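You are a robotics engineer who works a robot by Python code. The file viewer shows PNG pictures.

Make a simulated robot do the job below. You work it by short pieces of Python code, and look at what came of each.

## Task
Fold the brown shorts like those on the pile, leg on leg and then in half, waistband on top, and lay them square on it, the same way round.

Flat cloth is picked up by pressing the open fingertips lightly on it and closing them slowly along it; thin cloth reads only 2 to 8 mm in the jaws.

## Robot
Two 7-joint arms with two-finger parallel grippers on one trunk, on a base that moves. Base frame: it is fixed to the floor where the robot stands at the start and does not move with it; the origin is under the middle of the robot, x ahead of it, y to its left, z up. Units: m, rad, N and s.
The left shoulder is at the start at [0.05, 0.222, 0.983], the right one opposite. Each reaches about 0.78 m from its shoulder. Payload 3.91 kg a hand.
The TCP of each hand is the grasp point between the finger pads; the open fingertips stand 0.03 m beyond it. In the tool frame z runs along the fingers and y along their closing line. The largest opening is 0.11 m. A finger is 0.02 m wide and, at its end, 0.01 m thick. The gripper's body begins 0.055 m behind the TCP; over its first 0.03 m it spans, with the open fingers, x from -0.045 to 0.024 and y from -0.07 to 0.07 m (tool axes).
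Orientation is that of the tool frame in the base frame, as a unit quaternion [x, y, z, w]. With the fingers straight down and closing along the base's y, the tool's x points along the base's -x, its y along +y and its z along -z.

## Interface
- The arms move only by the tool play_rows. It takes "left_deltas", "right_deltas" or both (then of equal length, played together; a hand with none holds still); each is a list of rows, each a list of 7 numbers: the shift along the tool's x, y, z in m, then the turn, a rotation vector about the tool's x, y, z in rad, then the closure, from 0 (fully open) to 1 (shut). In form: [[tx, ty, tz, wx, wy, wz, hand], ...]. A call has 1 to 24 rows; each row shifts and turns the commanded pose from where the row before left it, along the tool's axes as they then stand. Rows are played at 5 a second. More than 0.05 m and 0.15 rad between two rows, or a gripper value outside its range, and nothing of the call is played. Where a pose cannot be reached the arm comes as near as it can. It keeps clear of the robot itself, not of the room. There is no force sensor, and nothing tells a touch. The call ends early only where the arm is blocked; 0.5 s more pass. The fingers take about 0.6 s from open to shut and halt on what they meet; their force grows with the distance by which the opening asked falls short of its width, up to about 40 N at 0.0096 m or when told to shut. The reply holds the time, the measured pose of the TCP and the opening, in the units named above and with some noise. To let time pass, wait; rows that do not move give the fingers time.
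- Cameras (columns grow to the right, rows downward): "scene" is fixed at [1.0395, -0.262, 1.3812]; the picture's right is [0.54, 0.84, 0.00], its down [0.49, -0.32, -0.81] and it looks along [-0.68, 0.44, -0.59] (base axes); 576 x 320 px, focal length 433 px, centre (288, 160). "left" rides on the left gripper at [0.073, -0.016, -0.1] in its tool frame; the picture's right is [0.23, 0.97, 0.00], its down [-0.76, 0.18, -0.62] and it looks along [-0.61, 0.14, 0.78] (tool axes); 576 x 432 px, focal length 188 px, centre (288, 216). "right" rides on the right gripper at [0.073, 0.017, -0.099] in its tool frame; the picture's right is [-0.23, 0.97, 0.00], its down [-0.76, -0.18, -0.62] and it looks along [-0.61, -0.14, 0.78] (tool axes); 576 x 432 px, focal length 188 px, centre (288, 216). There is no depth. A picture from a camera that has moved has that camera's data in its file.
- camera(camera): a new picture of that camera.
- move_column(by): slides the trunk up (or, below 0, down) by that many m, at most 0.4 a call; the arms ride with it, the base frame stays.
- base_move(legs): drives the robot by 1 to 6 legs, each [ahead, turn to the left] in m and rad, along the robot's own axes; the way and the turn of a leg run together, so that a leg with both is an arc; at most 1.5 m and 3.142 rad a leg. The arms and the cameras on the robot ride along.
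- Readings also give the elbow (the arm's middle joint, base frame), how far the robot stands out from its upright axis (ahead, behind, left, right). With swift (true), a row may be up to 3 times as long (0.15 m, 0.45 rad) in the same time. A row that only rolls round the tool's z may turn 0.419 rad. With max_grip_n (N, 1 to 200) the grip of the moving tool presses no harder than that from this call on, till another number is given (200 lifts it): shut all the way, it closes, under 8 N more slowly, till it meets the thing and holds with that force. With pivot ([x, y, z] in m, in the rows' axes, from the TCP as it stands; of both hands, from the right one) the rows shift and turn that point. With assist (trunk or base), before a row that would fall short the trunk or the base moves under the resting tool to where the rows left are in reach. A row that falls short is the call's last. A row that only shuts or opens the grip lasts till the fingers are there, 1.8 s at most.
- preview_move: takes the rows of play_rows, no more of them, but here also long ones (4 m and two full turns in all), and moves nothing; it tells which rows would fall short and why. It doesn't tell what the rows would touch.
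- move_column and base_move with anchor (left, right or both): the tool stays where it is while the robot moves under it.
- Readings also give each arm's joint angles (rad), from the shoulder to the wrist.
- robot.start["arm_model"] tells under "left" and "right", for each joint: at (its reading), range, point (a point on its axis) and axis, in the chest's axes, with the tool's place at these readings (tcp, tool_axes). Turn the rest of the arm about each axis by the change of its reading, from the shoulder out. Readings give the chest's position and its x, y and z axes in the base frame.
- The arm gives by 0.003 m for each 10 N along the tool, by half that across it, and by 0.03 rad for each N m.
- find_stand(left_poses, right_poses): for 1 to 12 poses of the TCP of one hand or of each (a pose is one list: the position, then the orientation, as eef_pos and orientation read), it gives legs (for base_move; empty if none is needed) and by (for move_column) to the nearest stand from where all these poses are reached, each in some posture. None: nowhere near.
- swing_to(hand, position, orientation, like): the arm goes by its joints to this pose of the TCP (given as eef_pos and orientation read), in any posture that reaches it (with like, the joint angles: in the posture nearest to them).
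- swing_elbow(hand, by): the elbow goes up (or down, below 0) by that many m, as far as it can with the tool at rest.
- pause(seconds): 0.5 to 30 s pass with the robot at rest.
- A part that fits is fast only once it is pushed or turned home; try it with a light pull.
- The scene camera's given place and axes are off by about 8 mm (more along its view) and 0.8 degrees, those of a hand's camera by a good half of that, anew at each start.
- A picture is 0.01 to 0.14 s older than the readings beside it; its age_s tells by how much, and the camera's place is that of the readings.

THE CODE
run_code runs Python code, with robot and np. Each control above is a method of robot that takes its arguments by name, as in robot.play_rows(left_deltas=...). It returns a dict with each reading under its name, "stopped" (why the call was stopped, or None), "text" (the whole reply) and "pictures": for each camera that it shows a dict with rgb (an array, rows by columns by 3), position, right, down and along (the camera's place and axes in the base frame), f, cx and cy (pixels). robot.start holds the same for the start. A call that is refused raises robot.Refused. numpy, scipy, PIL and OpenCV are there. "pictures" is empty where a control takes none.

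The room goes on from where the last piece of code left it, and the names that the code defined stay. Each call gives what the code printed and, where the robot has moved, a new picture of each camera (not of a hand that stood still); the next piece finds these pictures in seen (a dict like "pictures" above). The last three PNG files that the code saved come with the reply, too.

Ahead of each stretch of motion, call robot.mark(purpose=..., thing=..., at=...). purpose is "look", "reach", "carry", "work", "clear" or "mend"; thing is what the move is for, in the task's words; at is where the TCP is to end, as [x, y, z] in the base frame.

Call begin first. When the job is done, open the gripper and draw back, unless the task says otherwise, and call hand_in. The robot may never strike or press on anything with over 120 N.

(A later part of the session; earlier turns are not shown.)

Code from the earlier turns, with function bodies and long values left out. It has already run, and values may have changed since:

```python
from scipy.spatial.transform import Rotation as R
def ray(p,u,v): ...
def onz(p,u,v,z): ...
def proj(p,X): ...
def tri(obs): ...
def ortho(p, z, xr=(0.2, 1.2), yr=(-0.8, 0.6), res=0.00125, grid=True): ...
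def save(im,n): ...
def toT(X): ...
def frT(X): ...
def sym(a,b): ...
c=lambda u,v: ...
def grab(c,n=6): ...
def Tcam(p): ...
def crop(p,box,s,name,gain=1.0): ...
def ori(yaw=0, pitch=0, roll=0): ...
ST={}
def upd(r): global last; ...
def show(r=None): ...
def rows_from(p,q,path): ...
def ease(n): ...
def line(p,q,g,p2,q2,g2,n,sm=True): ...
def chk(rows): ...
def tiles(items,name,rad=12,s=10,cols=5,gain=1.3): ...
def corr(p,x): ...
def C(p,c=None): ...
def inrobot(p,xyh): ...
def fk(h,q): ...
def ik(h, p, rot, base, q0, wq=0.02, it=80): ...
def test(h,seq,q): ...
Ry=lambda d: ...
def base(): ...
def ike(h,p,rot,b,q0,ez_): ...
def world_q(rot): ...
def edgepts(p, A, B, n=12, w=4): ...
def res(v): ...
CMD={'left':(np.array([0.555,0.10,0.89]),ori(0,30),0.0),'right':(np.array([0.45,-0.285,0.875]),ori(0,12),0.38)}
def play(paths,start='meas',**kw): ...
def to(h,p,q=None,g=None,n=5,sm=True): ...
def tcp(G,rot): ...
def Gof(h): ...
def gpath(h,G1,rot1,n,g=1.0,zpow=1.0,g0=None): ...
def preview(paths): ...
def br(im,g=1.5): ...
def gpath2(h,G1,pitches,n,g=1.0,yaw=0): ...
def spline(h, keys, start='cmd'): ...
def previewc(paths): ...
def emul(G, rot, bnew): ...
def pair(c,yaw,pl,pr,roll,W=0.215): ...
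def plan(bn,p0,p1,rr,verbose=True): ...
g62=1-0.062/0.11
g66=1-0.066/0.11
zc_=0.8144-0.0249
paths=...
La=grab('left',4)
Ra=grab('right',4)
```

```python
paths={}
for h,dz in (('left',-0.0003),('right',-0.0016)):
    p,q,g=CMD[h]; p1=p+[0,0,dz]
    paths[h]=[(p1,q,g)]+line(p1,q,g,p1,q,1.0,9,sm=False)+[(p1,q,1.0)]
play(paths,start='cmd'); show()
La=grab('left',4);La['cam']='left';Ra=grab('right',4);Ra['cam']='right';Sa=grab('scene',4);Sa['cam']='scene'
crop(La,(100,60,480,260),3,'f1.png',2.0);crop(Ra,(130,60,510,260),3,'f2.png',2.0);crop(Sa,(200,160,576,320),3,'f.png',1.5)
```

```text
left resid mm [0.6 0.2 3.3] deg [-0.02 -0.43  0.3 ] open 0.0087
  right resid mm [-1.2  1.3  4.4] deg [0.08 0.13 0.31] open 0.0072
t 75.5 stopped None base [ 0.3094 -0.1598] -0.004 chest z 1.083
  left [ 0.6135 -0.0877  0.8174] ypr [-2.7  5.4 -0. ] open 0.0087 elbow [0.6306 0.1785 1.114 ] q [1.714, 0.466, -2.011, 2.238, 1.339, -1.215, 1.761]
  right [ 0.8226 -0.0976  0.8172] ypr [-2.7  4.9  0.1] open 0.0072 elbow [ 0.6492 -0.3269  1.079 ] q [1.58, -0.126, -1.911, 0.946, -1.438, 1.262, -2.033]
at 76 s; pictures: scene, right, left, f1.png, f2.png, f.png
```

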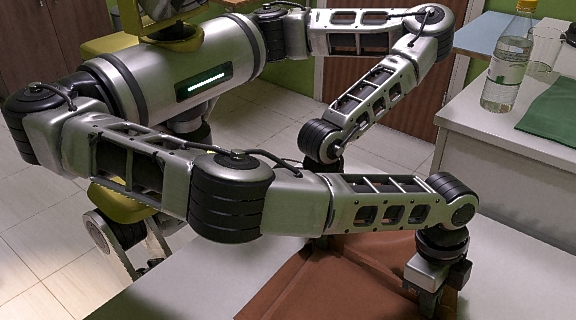

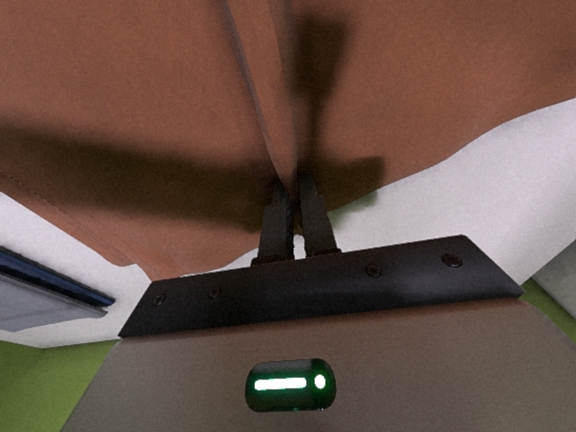

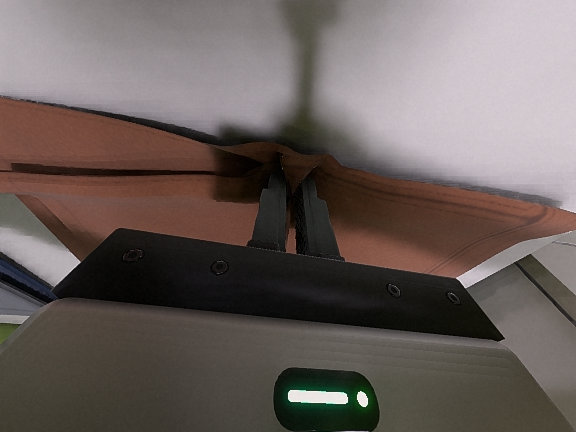

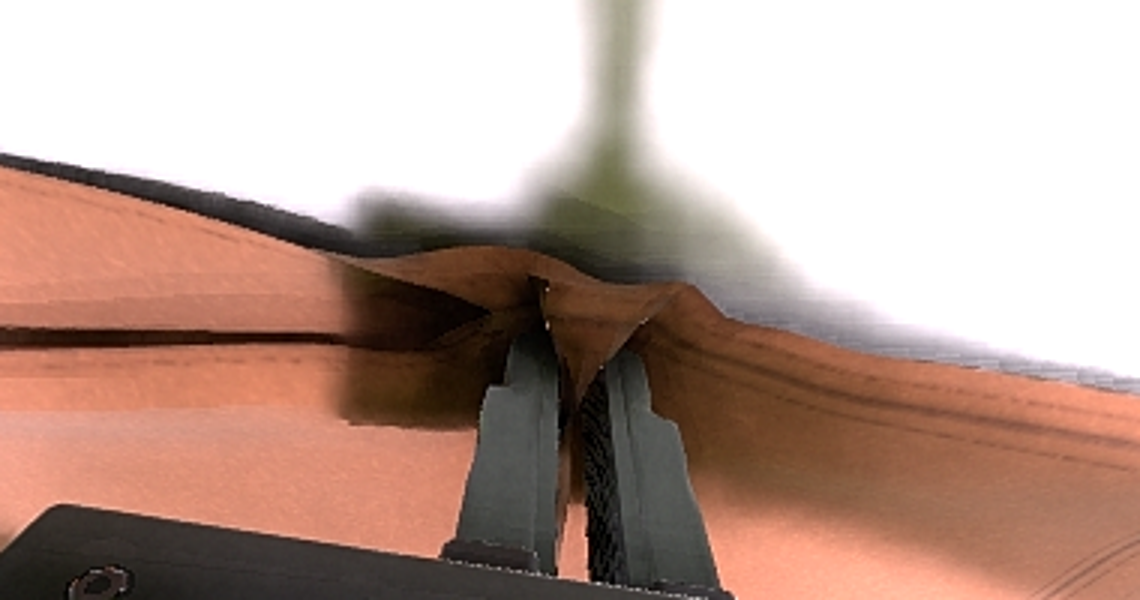

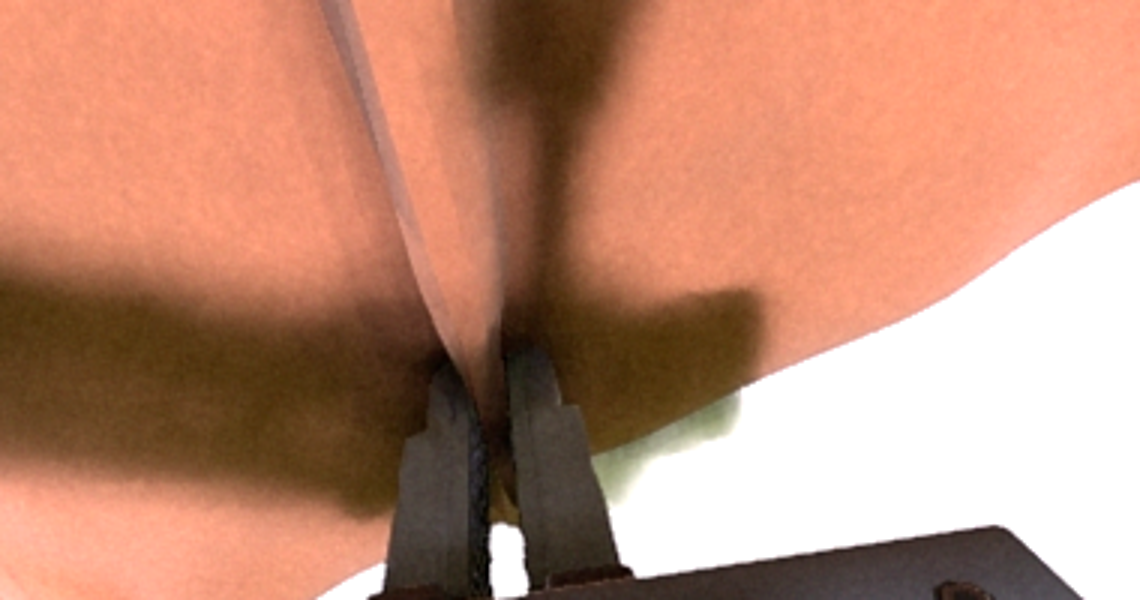

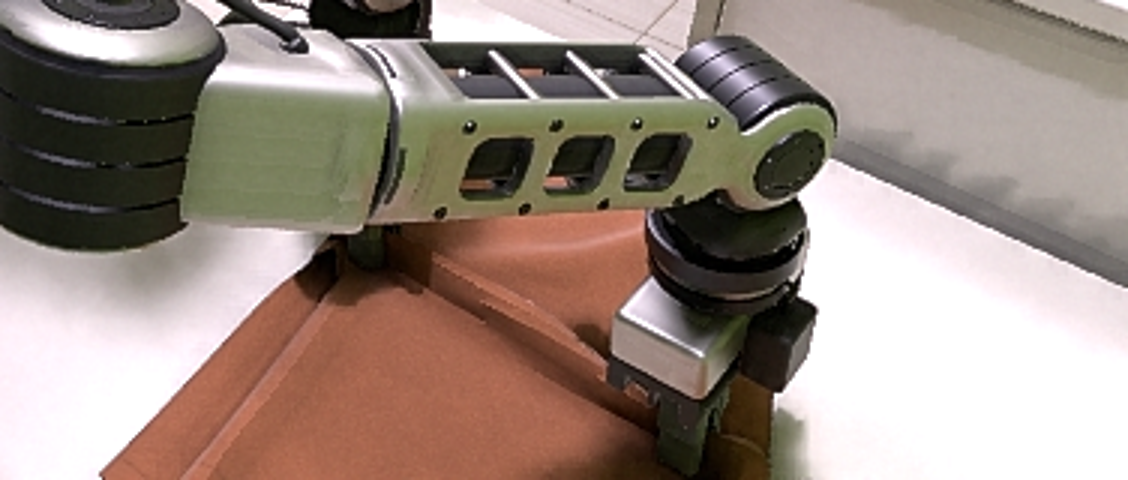

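```python
robot.mark(purpose="work",thing="brown shorts: fold in half",at=frT([0.72,-0.093,1.11]).tolist())
cy=-0.093
def pk(P_,n,g=1.0): return {h:(P_[h][0],P_[h][1],g,n) for h in P_}
def pairpath(keys): 
    ks=[pk(*k) for k in keys]; return {h:spline(h,[k[h] for k in ks]) for h in ('left','right')}
paths=pairpath([(pair([0.720,cy,0.81],-2.7,5,5,0,0.211),2),(pair([0.720,cy,0.95],-3,7,7,0,0.216),6),(pair([0.72,cy,1.085],-3,10,10,0,0.216),8)])
if previewc(paths):
    play(paths,start='cmd'); show()
    La=grab('left',4);La['cam']='left';Ra=grab('right',4);Ra['cam']='right';Sa=grab('scene',4);Sa['cam']='scene'
    crop(La,(100,0,480,260),3,'f1.png',1.8);crop(Ra,(130,0,510,260),3,'f2.png',1.8);crop(Sa,(200,0,576,320),3,'f.png',1.5)
```

```text
every row is in reach
  left resid mm [ 0.7 -0.5 -0. ] deg [ 0.05  0.05 -0.23] open 0.0046
  right resid mm [-2.1  1.2 -0.5] deg [-0.04  0.42  0.21] open 0.0068
t 79.2 stopped None base [ 0.3094 -0.1598] -0.004 chest z 1.0833
  left [ 0.6085 -0.0876  1.1096] ypr [-3.2  9.9  0. ] open 0.0046 elbow [0.5626 0.1987 1.252 ] q [2.251, 0.545, -1.471, 2.046, 2.126, -1.674, 1.504]
  right [ 0.8215 -0.0972  1.1091] ypr [-2.8  9.6 -0.1] open 0.0068 elbow [ 0.6099 -0.3084  1.22  ] q [2.072, -0.187, -1.676, 0.719, -1.236, 1.716, -2.187]
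at 81 s; pictures: scene, right, left, f1.png, f2.png, f.png
```

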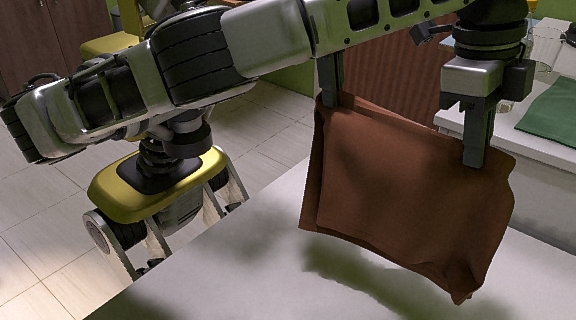

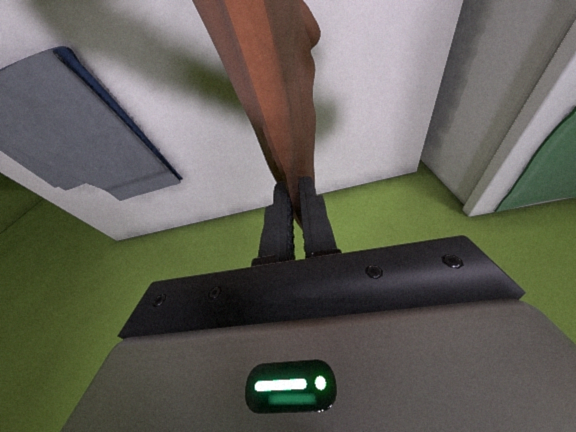

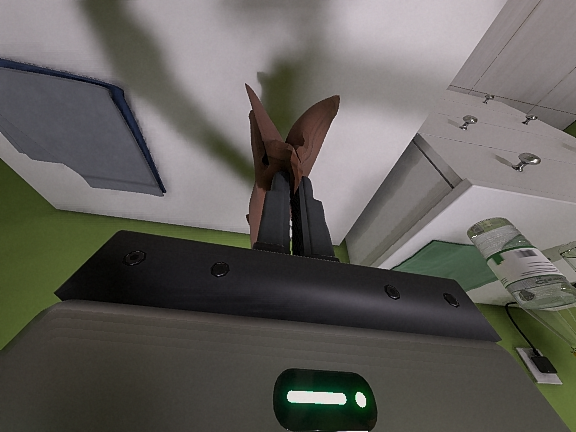

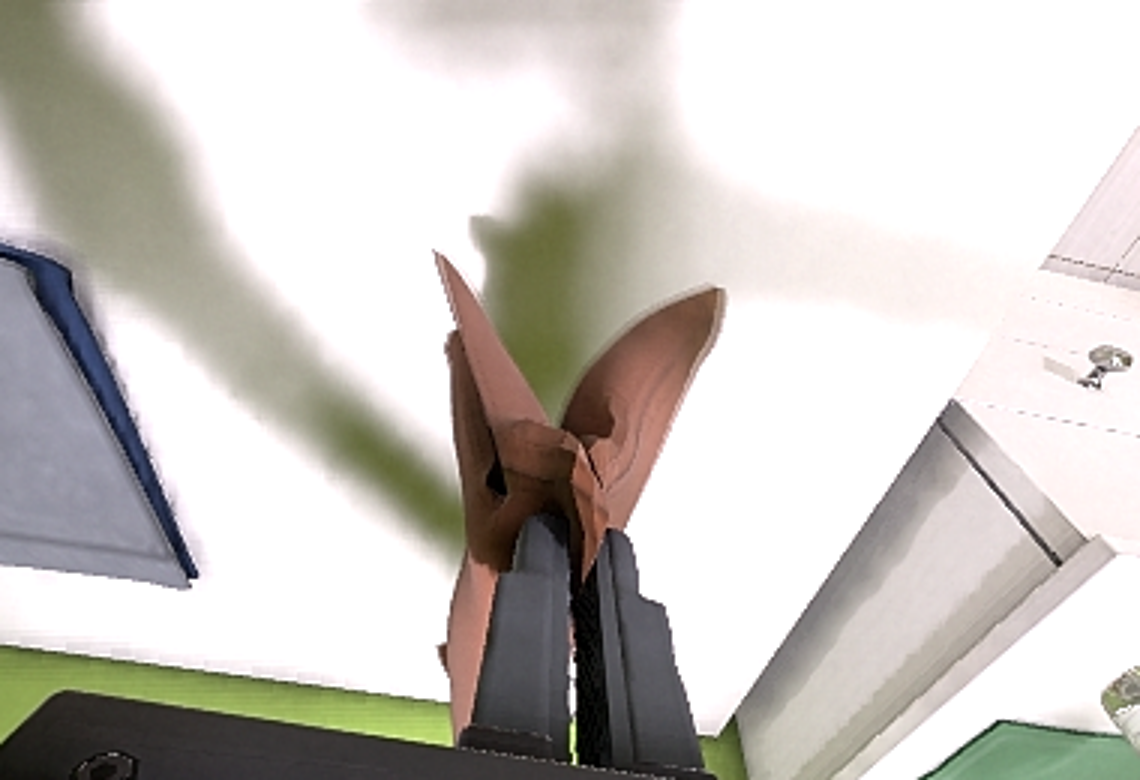

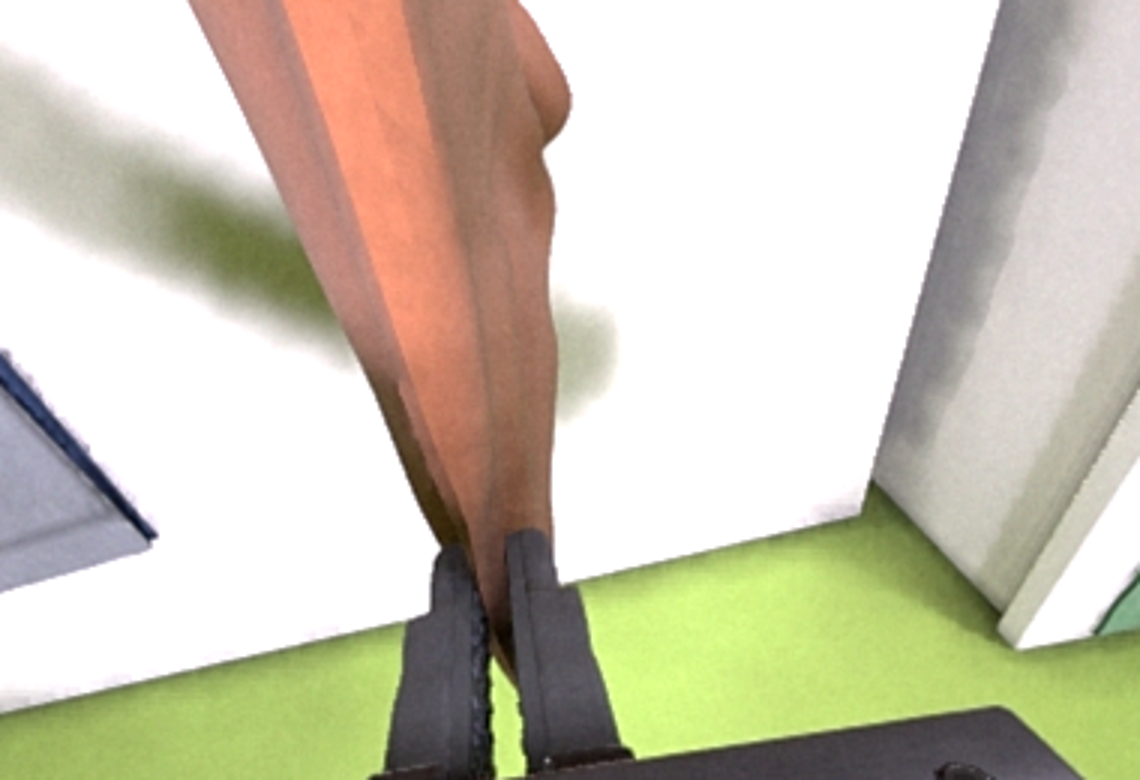

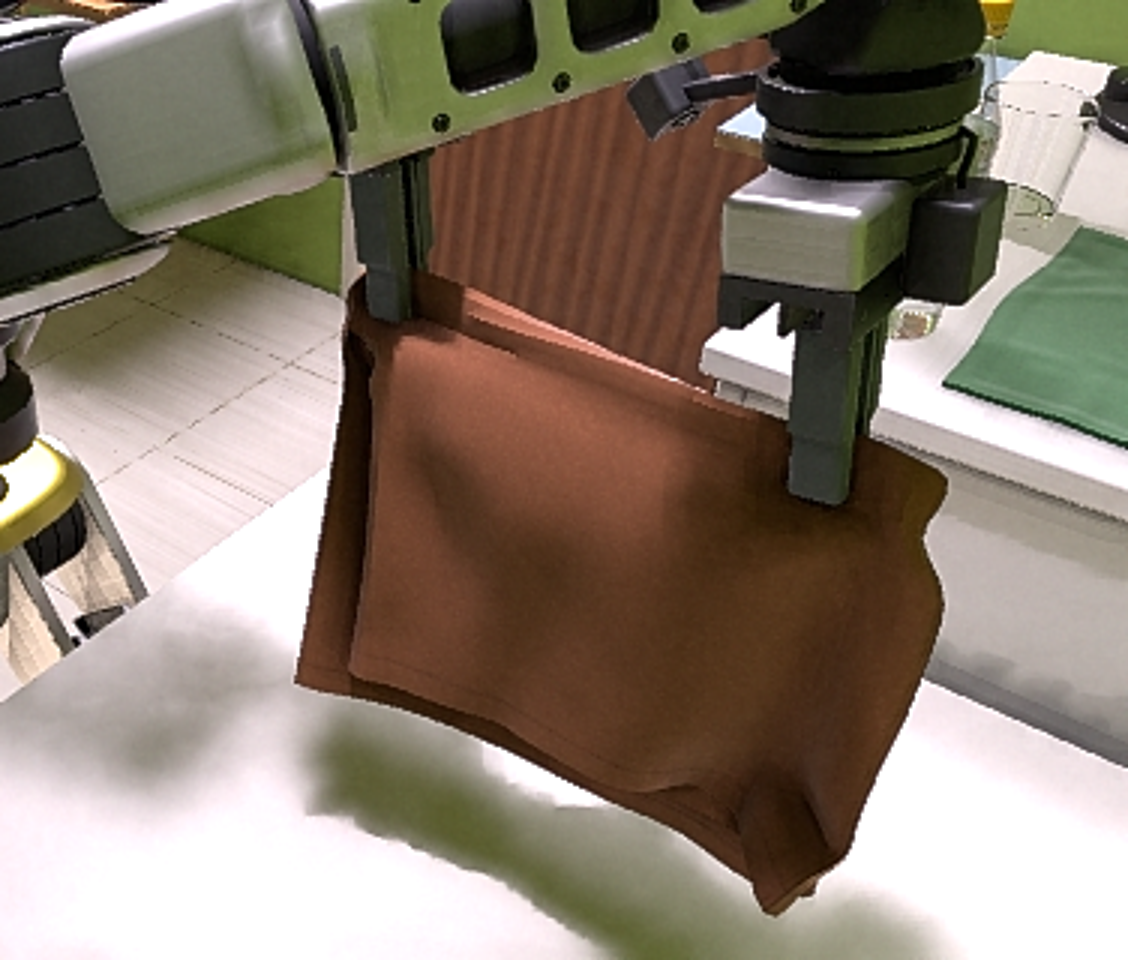

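```python
def onb(p,u,v,b):
    o,d=ray(p,u,v); return o+d*(b-o[1])/d[1]
Sc=C(Sa)
for n,u,v,b in [('in hem bottom leg',297,683,-0.10),('in hem top leg',350,672,-0.11),('out hem a',778,914,-0.12),('out hem b',815,890,-0.11),('bump',843,860,-0.12),('crease out',946,480,-0.10),('side',943,600,-0.11),('crease in',348,300,-0.09),('mid hem',540,770,-0.10)]:
    print(n,onb(Sc,200+u/3,v/3,b))
print('hem corner',tri([(Sc,200+297/3,683/3),(C(La),100+434/3,250/3)]))
print('hem corner2',tri([(Sc,200+350/3,672/3),(C(La),100+448/3,335/3)]))
for z in (0.87,0.85): print('waist fold corner',onz(C(La),100+722/3,289/3,z))
print(Gof('left'),Gof('right'))
La['cam']='left'
save(br(ortho(C(La),0.806,xr=(0.6,1.0),yr=(-0.75,-0.3),res=0.0006),1.6),'o1.png')
```

```text
in hem bottom leg [ 0.5603 -0.1     0.8039]
in hem top leg [ 0.6071 -0.11    0.8507]
out hem a [ 0.8635 -0.12    0.8633]
out hem b [ 0.8732 -0.11    0.8794]
bump [ 0.88  -0.12   0.917]
crease out [ 0.862 -0.1    1.103]
side [ 0.8769 -0.11    1.0595]
crease in [ 0.5807 -0.09    1.0763]
mid hem [ 0.7275 -0.1     0.8459]
hem corner (array([ 0.6063, -0.1583,  0.8787]), [[0.1, 0.0], [-0.1, -0.2]])
hem corner2 (array([ 0.6349, -0.1486,  0.898 ]), [[0.5, -0.1], [-0.4, -0.6]])
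waist fold corner [ 0.6005 -0.0169  0.87  ]
waist fold corner [ 0.6054 -0.0118  0.85  ]
[ 0.6128 -0.0879  1.085 ] [ 0.8256 -0.0975  1.0844]
at 81 s; pictures: o1.png
```

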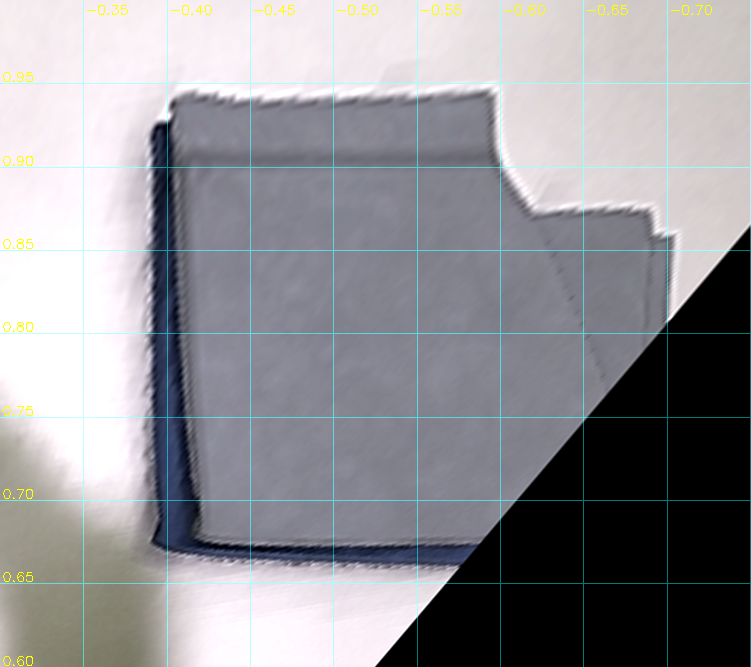

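```python
robot.mark(purpose="carry",thing="folded brown shorts",at=frT([0.69,-0.535,0.84]).tolist())
b0=base()
upd(robot.base_move(legs=[[-0.038,-0.27]])); show()
b1=base(); print(b0,b1)
Rn=R.from_euler('z',b1[2]-b0[2])
for h in CMD:
    p,q,g=CMD[h]; pn=Rn.apply(p-[b0[0],b0[1],0])+[b1[0],b1[1],0]
    print(h,(ST[h][0]-pn)*1000); CMD[h]=(pn,Rn*q,g)
```

```text
t 82.9 stopped None base [ 0.2668 -0.1554] -0.272 chest z 1.0833
  left [ 0.5799 -0.165   1.1097] ypr [-18.5   9.9   0.1] open 0.0046 elbow [0.6112 0.1228 1.252 ] q [2.251, 0.545, -1.471, 2.046, 2.126, -1.674, 1.504]
  right [ 0.7828 -0.2313  1.1091] ypr [-18.1   9.6  -0. ] open 0.0065 elbow [ 0.523  -0.3787  1.22  ] q [2.07, -0.187, -1.676, 0.721, -1.237, 1.714, -2.187]
(np.float64(0.30938702694580955), np.float64(-0.15975082959920087), -0.0040000000000000036, 1.0833) (np.float64(0.2667596408893153), np.float64(-0.1553740776082147), -0.272, 1.0833)
left [ 6.0906 -0.6749  0.0798]
right [ 4.0554  1.0751 -0.5202]
at 83 s; pictures: scene, right, left
```

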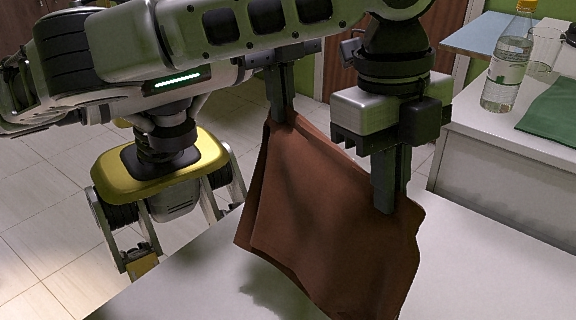

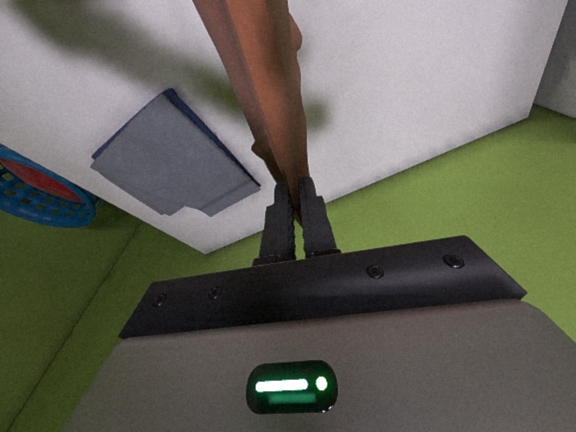

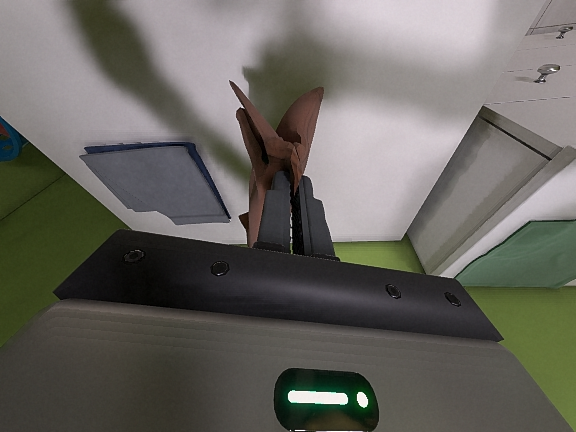

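```python
CMD['left']=(ST['left'][0]-Rn.apply([0.0007,-0.0005,0]),CMD['left'][1],1.0)
CMD['right']=(ST['right'][0]-Rn.apply([-0.0021,0.0012,-0.0005]),CMD['right'][1],1.0)
def carrypath(keys):
    # keys: (centre xyz, yaw, pitchL, pitchR, roll, W, rows); first key is the start
    from scipy.interpolate import PchipInterpolator
    t=np.cumsum([k[6] for k in keys]); V=np.array([[*k[0],*k[1:6]] for k in keys]); f=PchipInterpolator(t,V)
    out={'left':[],'right':[]}
    for i in range(1,t[-1]+1):
        v=f(i); P_=pair(v[:3],v[3],v[4],v[5],v[6],v[7])
        for h in out: out[h].append((tcp(*P_[h]),P_[h][1],1.0))
    return out
Gc={h:CMD[h][0]+0.025*CMD[h][1].apply([0,0,1]) for h in CMD}
c0=(Gc['left']+Gc['right'])/2; dd=Gc['right']-Gc['left']; print(c0,np.degrees(np.arctan2(dd[1],dd[0])),np.linalg.norm(dd))
K0=(c0,np.degrees(np.arctan2(dd[1],dd[0])),10,10,0,np.linalg.norm(dd),0)
K1=([0.955,-0.541,1.08],-89.5,20,10,62,0.212,3)
keys=[K0,(c0+[0.012,-0.02,0],-22,11,10,3,0.213,2),([0.81,-0.39,1.085],-55,15,10,30,0.212,7),([0.935,-0.525,1.082],-85,19,10,58,0.212,7),K1]
paths=carrypath(keys)
for h in paths: print(chk(rows_from(*CMD[h][:2],paths[h])))
# also preview the lay-down
full=carrypath([K0,keys[2][:6]+(4,),K1[:6]+(5,),([0.90,-0.541,1.02],-89.5,20,10,62,0.212,2),([0.80,-0.541,0.92],-89.5,20,8,60,0.212,4),([0.706,-0.541,0.828],-89.5,20,5,56,0.212,4),([0.65,-0.541,0.85],-89.5,20,5,56,0.212,2)])
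previewc(full); ok=previewc(paths)
```

```text
[ 0.686  -0.2001  1.085 ] -18.495866025762297 0.21640306629703943
(np.float64(0.033326821798587744), np.float64(0.12650512480846782))
(np.float64(0.037815228444289556), np.float64(0.12350345426768077))
every row is in reach
every row is in reach
at 88 s; pictures: scene
```

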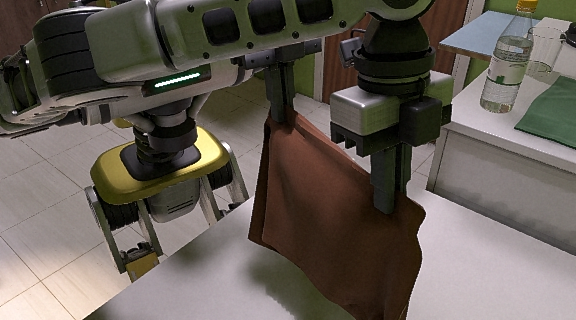

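```python
play(paths,start='cmd'); show()
La=grab('left',4);La['cam']='left';Ra=grab('right',4);Ra['cam']='right'
crop(La,(0,0,480,280),2,'f1.png',1.6);crop(Ra,(96,0,576,280),2,'f2.png',1.6)
```

```text
left resid mm [-0.4 -2.2 -0.7] deg [ 0.24 -0.07 -0.11] open 0.0042
  right resid mm [-0.3  2.1 -2.3] deg [0.15 0.31 0.49] open 0.0046
t 95.6 stopped None base [ 0.2667 -0.1553] -0.272 chest z 1.0828
  left [ 0.9329 -0.4289  1.0903] ypr [-107.4    9.    63.4] open 0.0042 elbow [ 0.6101 -0.1293  1.147 ] q [1.819, -0.298, -1.817, 0.471, 1.127, -0.819, -0.429]
  right [ 0.9339 -0.6408  1.0893] ypr [-97.8   4.6  62. ] open 0.0046 elbow [ 0.4856 -0.5661  1.138 ] q [1.78, 0.464, -1.691, 0.651, -1.573, 0.627, -1.508]
at 97 s; pictures: scene, right, left, f1.png, f2.png
```

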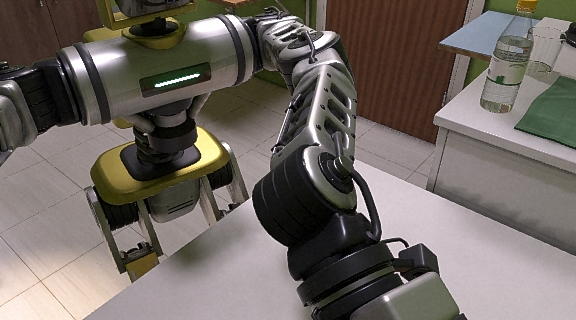

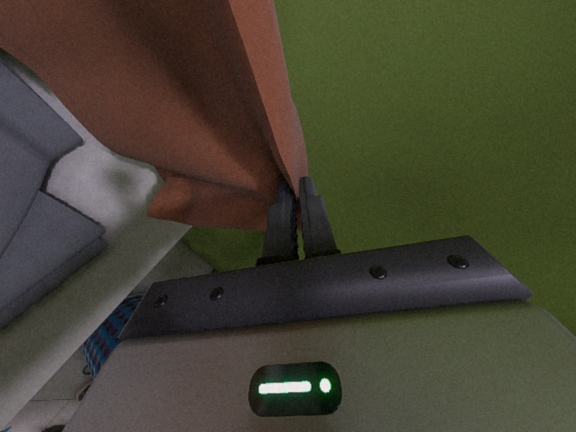

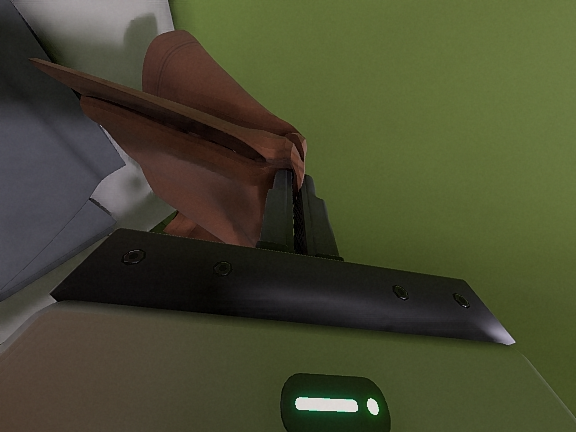

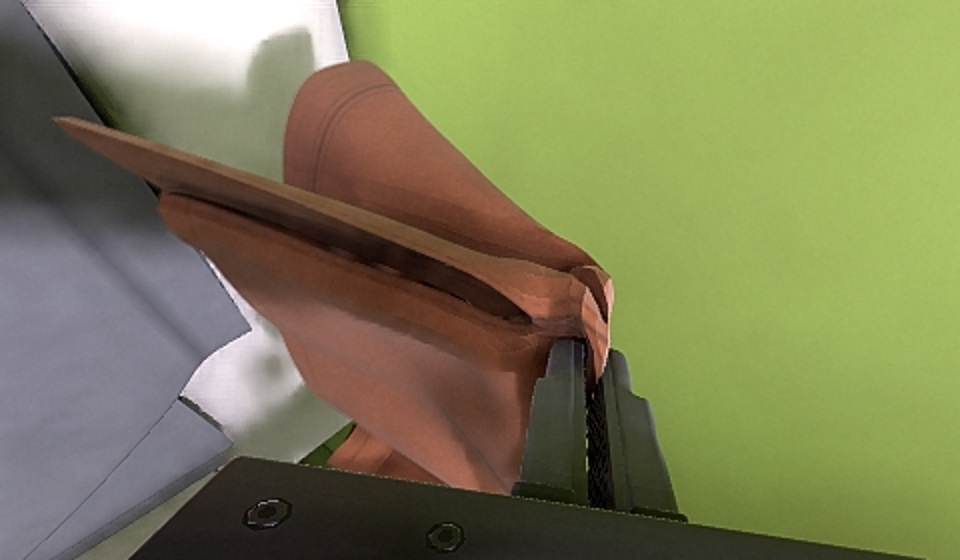

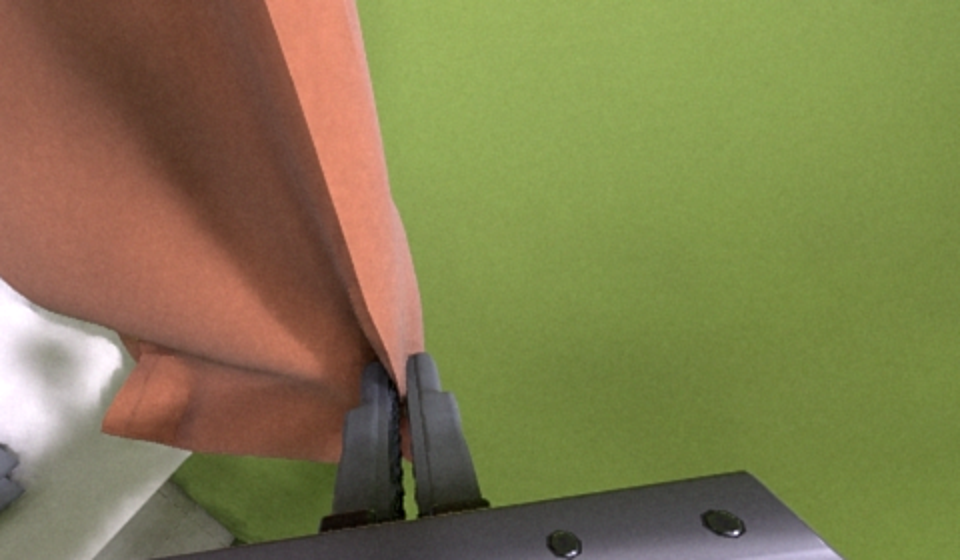

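```python
def onsphere(p,u,v,c,r):
    o,d=ray(p,u,v); bq=np.dot(o-c,d); disc=bq*bq-(np.dot(o-c,o-c)-r*r)
    return o+d*(-bq+np.sqrt(max(disc,0)))
GL,GR=Gof('left'),Gof('right'); print(GL,GR)
for n,u,v,r in [('inner leg hem in',27,58,0.215),('outer leg hem in',80,97,0.2),('waist fold',180,31,0.235),('waist side',143,80,0.24),('hem mid',152,190,0.28)]:
    print(n,onsphere(C(La),u,v,GL,r))
for n,u,v,r in [('hem out',147,215,0.225),('hem wave',166,176,0.22),('hem mid',110,150,0.225)]:
    print(n,onsphere(C(Ra),u,v,GR,r))
print(tri([(C(La),163,232),(C(Ra),147,215)]))
Lb=grab('left',8);Rb2=grab('right',8);Lb['cam']='left';Rb2['cam']='right'
crop(Lb,(10,10,330,260),4,'f1.png',2.2);crop(Rb2,(0,0,330,260),4,'f2.png',2.2)
```

```text
[ 0.9537 -0.4372  1.0793] [ 0.9556 -0.6447  1.0776]
inner leg hem in [ 0.9152 -0.4279  0.8679]
outer leg hem in [ 0.9257 -0.4524  0.8818]
waist fold [ 1.0523 -0.4273  0.8662]
waist side [ 1.002  -0.4721  0.8468]
hem mid [ 0.9414 -0.6122  0.861 ]
hem out [ 0.9175 -0.6892  0.8604]
hem wave [ 0.9718 -0.6659  0.8592]
hem mid [ 0.9439 -0.6093  0.8557]
(array([ 0.9098, -0.6716,  0.8957]), [[0.4, -0.3], [-0.6, 0.5]])
at 97 s; pictures: f1.png, f2.png
```

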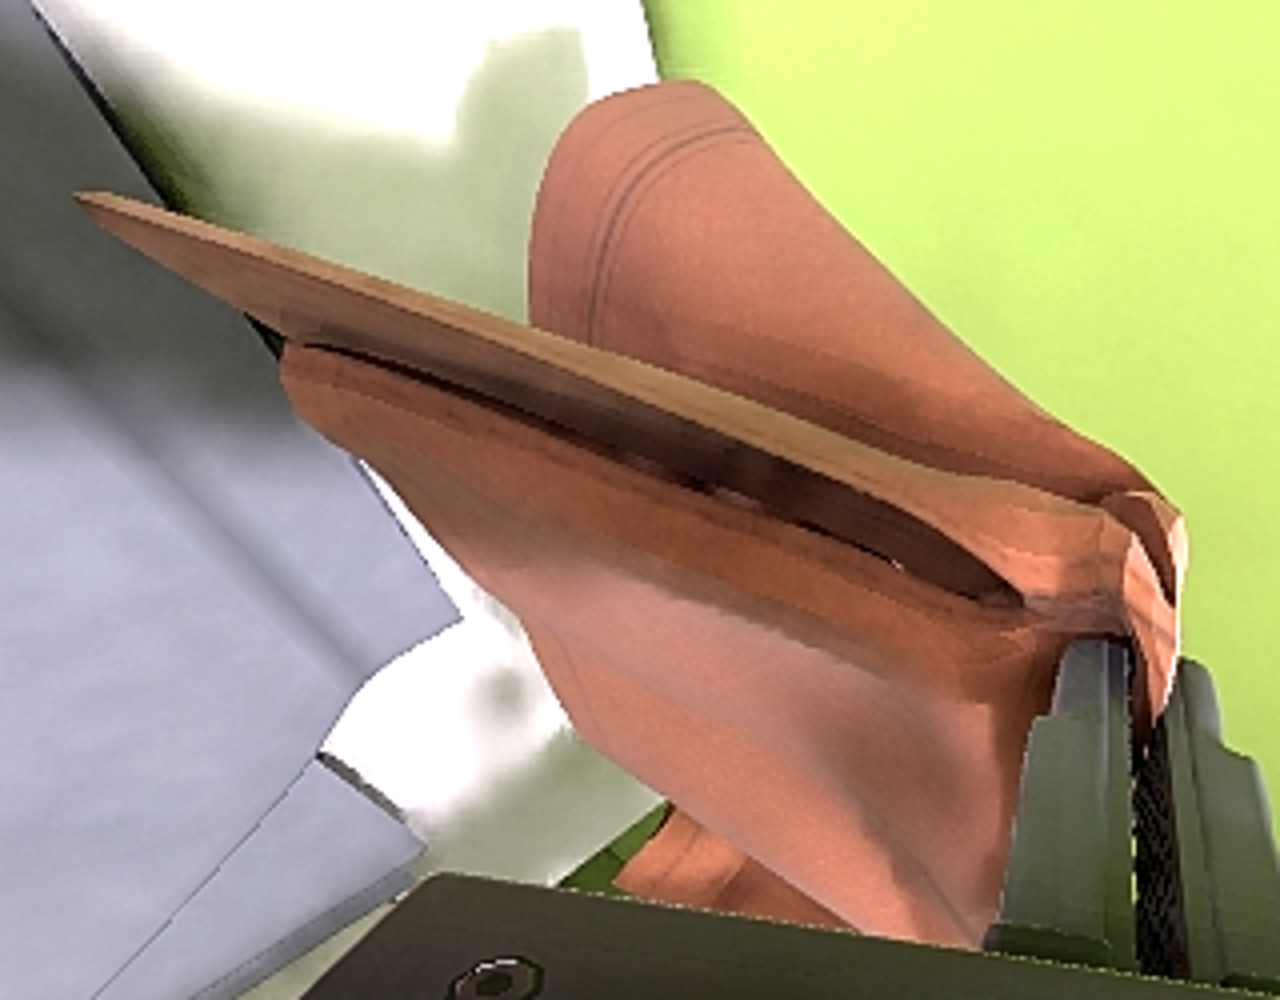

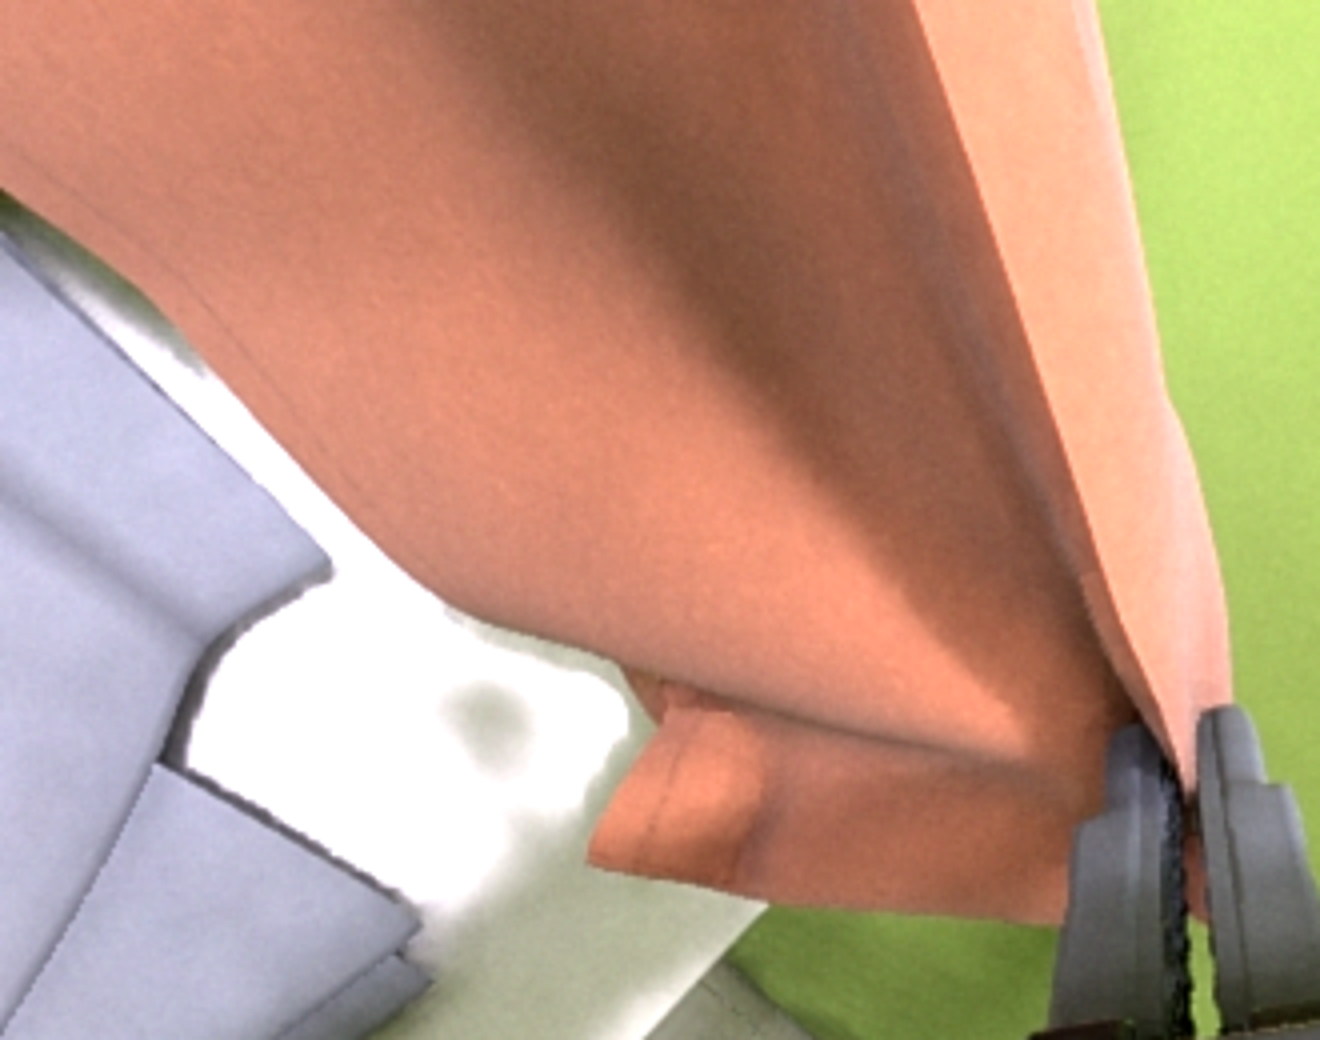

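```python
def carrypath(keys):
    # keys: (centre xyz, yaw, pitchL, pitchR, roll, W, dz(left-right), rows); first key is the start
    from scipy.interpolate import PchipInterpolator
    t=np.cumsum([k[7] for k in keys]); V=np.array([[*k[0],*k[1:7]] for k in keys]); f=PchipInterpolator(t,V)
    out={'left':[],'right':[]}
    for i in range(1,t[-1]+1):
        v=f(i); P_=pair(v[:3],v[3],v[4],v[5],v[6],np.sqrt(v[7]**2-v[8]**2))
        for h,s in (('left',1),('right',-1)): out[h].append((tcp(P_[h][0]+[0,0,s*v[8]/2],P_[h][1]),P_[h][1],1.0))
    return out
K1=([0.955,-0.541,1.08],-89.5,20,10,62,0.212,0,0)
K2=([0.872,-0.546,1.004],-89.5,20,10,60,0.205,0.02,7)
paths=carrypath([K1,([0.948,-0.562,1.035],-89.5,21,11,62,0.205,0.03,5),K2])
if previewc(paths):
    play(paths,start='cmd'); show()
    Lb=grab('left',4);Rb2=grab('right',4);Lb['cam']='left';Rb2['cam']='right'
    crop(Lb,(0,0,330,280),4,'f1.png',2.0);crop(Rb2,(0,0,330,280),4,'f2.png',2.0)
```

```text
every row is in reach
  left resid mm [-0.1 -1.  -0.2] deg [-0.01 -0.03 -0.41] open 0.0042
  right resid mm [-1.3  2.  -0.9] deg [-0.08  0.25  0.3 ] open 0.0046
t 100.0 stopped None base [ 0.2667 -0.1553] -0.272 chest z 1.0831
  left [ 0.8506 -0.4367  1.0255] ypr [-107.4    9.8   61.5] open 0.0042 elbow [ 0.6416 -0.089   1.118 ] q [1.698, -0.131, -1.655, 1.054, 0.696, -1.108, -0.042]
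  right [ 0.8503 -0.6418  1.0054] ypr [-97.9   5.1  60.1] open 0.0046 elbow [ 0.4023 -0.6385  1.128 ] q [1.815, 0.838, -1.913, 1.316, -2.018, 0.529, -0.915]
at 101 s; pictures: scene, right, left, f1.png, f2.png
```

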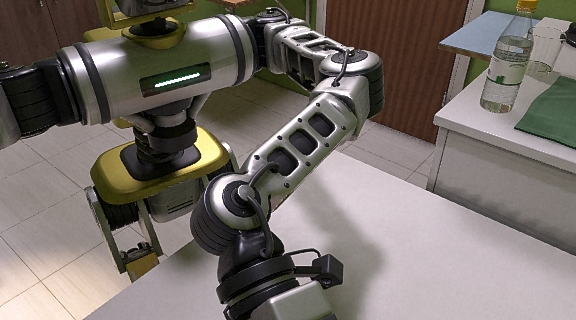

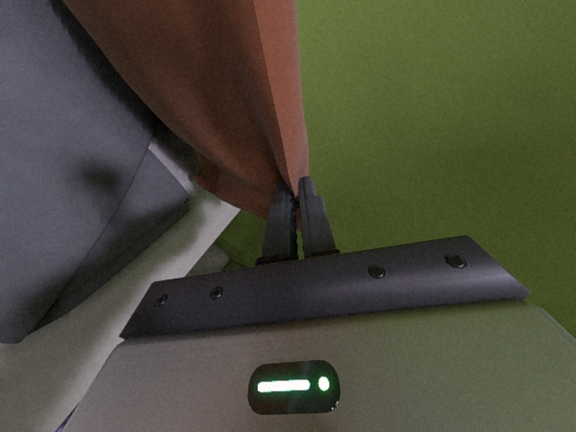

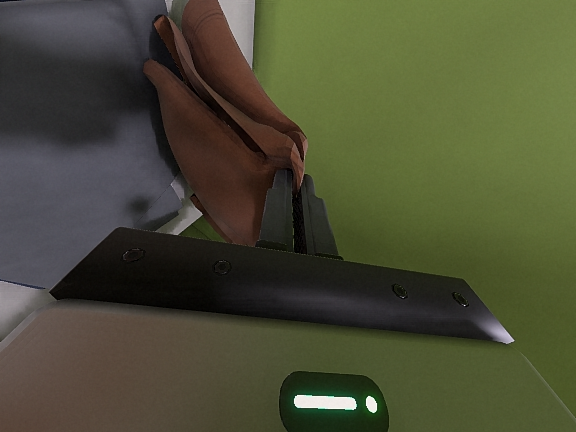

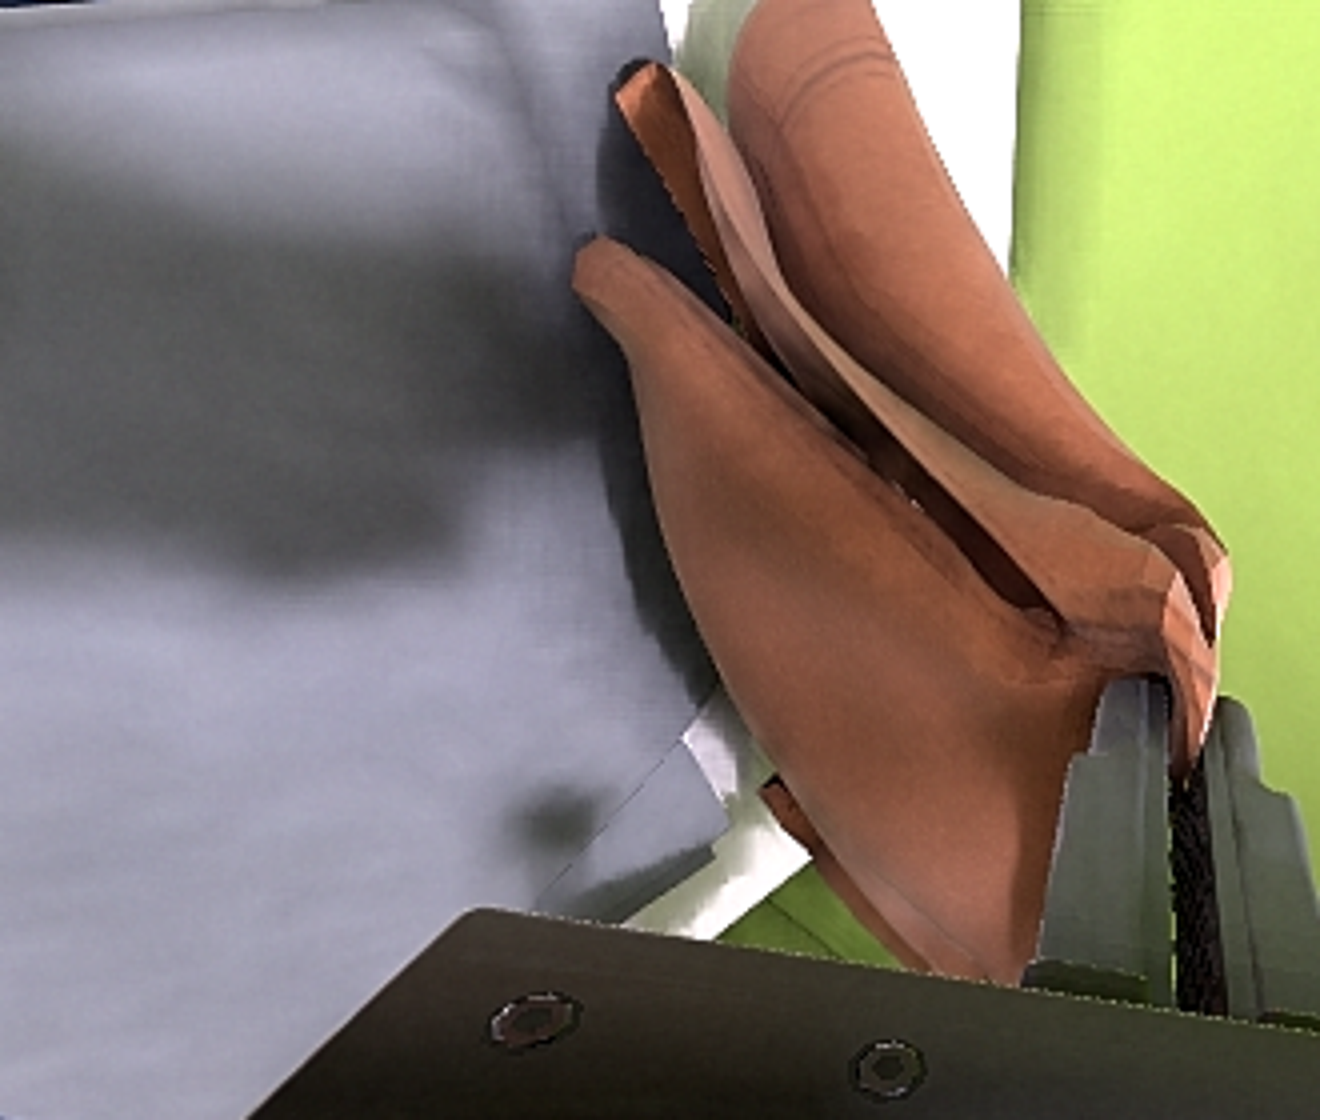

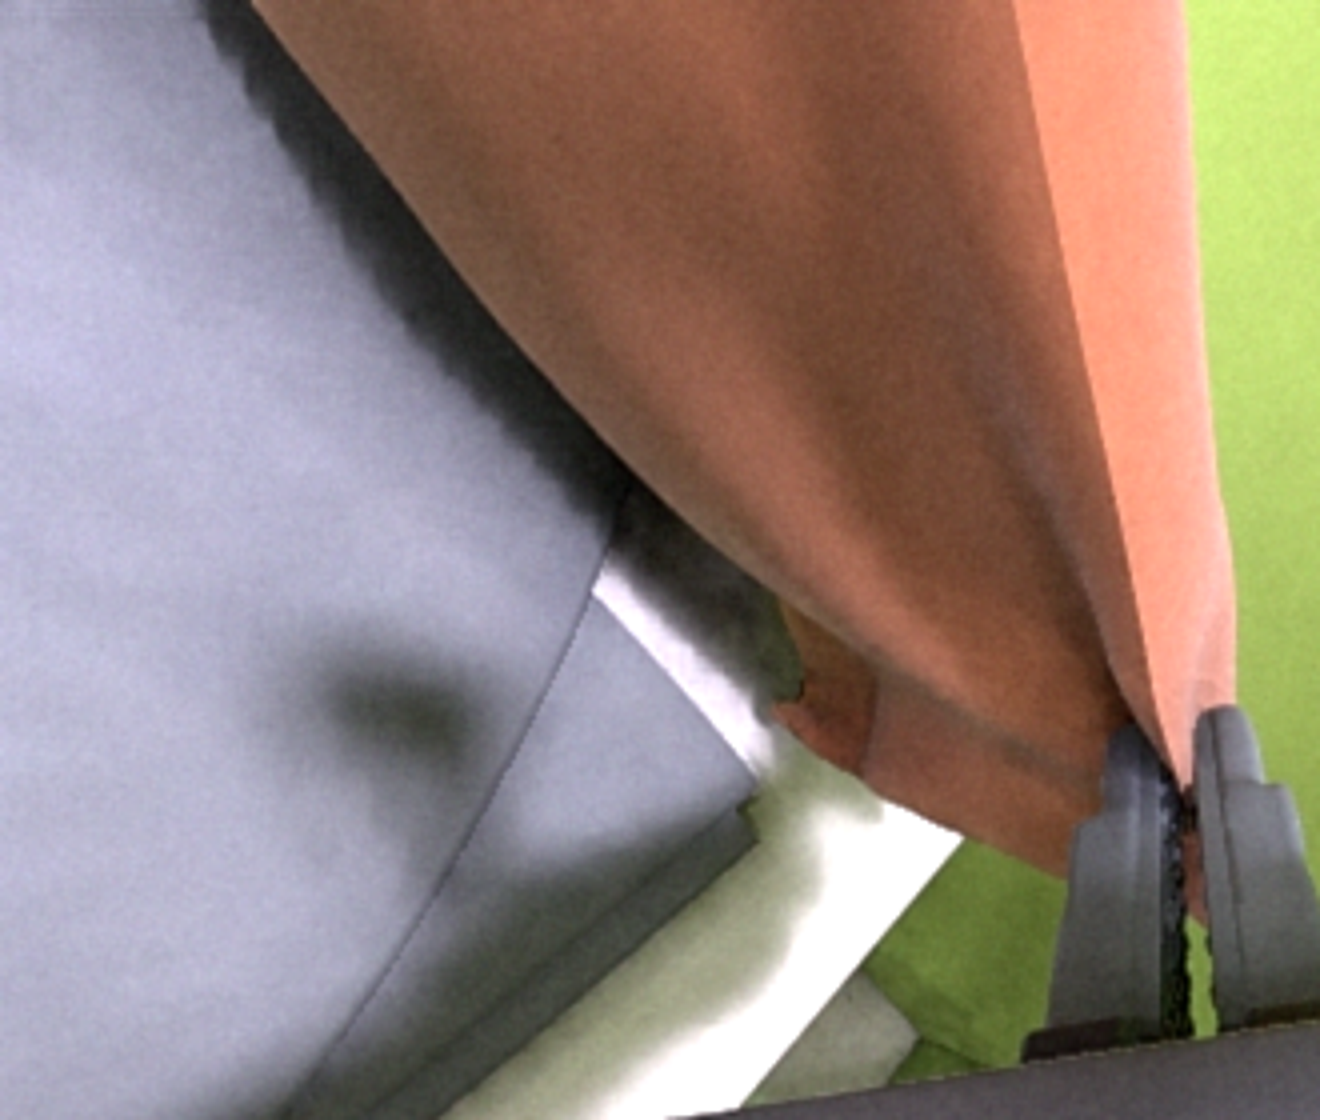

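```python
print(Gof('left'),Gof('right'))
for n,u,v,z in [('outer leg hem in',146,62,0.81),('inner leg hem in',158,17,0.81),('hem out',190,197,0.783),('pile corner',181,205,0.80),('pile notch',171,184,0.80)]:
    X=onz(C(Lb),u,v,z); print(n,X,np.linalg.norm(X-Gof('left')))
X=onz(C(Rb2),192.5,177,0.783); print(X,np.linalg.norm(X-Gof('right')))
print(tri([(C(Lb),190,197),(C(Rb2),192.5,177)]), tri([(C(Lb),181.5,205),(C(Rb2),190,195)]),tri([(C(Lb),171,184.5),(C(Rb2),148,148)]))
```

```text
[ 0.871  -0.4452  1.0138] [ 0.8716 -0.6459  0.993 ]
outer leg hem in [ 0.9056 -0.4514  0.81  ] 0.20678160221629724
inner leg hem in [ 0.9317 -0.42    0.81  ] 0.21410669576366645
hem out [ 0.9109 -0.7145  0.783 ] 0.3569216986010757
pile corner [ 0.8792 -0.6943  0.8   ] 0.32839196959445344
pile notch [ 0.8795 -0.6288  0.8   ] 0.28192764703016876
[ 0.9075 -0.6889  0.783 ] 0.2173352525461033
(array([ 0.8965, -0.6756,  0.8098]), [[-0.6, 0.2], [0.7, -0.5]]) (array([ 0.8813, -0.6998,  0.7969]), [[-0.0, 0.0], [0.0, -0.0]]) (array([ 0.8745, -0.6188,  0.809 ]), [[-0.6, 0.2], [0.8, -0.5]])
at 101 s; pictures: none, as the robot has not moved
```

```python
robot.mark(purpose="carry",thing="folded brown shorts",at=frT([0.683,-0.541,0.846]).tolist())
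K2=K2[:7]+(0,)
K3=([0.703,-0.541,0.834],-90,18,6,58,0.205,0.0,5)
paths=carrypath([K2,([0.805,-0.541,0.957],-90,19,9,60,0.205,-0.005,4),([0.742,-0.541,0.888],-90,19,7,59,0.205,-0.002,4),K3])
if previewc(paths):
    play(paths,start='cmd'); show()
    Lb=grab('left',4);Rb2=grab('right',4);Lb['cam']='left';Rb2['cam']='right'
    crop(Lb,(60,0,460,280),3,'f1.png',1.8);crop(Rb2,(60,0,460,280),3,'f2.png',1.8)
```

```text
every row is in reach
  left resid mm [-0.8 -0.7  0.7] deg [-0.1  -0.05 -0.11] open 0.0046
  right resid mm [-2.   1.3 -0.1] deg [-0.09  0.45  0.14] open 0.0046
t 104.1 stopped None base [ 0.2667 -0.1553] -0.272 chest z 1.0826
  left [ 0.682  -0.4315  0.8473] ypr [-105.5    9.5   59.4] open 0.0046 elbow [ 0.6241 -0.1148  1.033 ] q [1.419, -0.239, -1.902, 1.442, 0.407, -1.464, 0.489]
  right [ 0.6799 -0.6396  0.8471] ypr [-94.9   3.3  57.7] open 0.0046 elbow [ 0.2627 -0.6799  1.065 ] q [1.435, 1.339, -1.874, 1.874, -2.819, 0.408, -0.361]
at 104 s; pictures: scene, right, left, f1.png, f2.png
```

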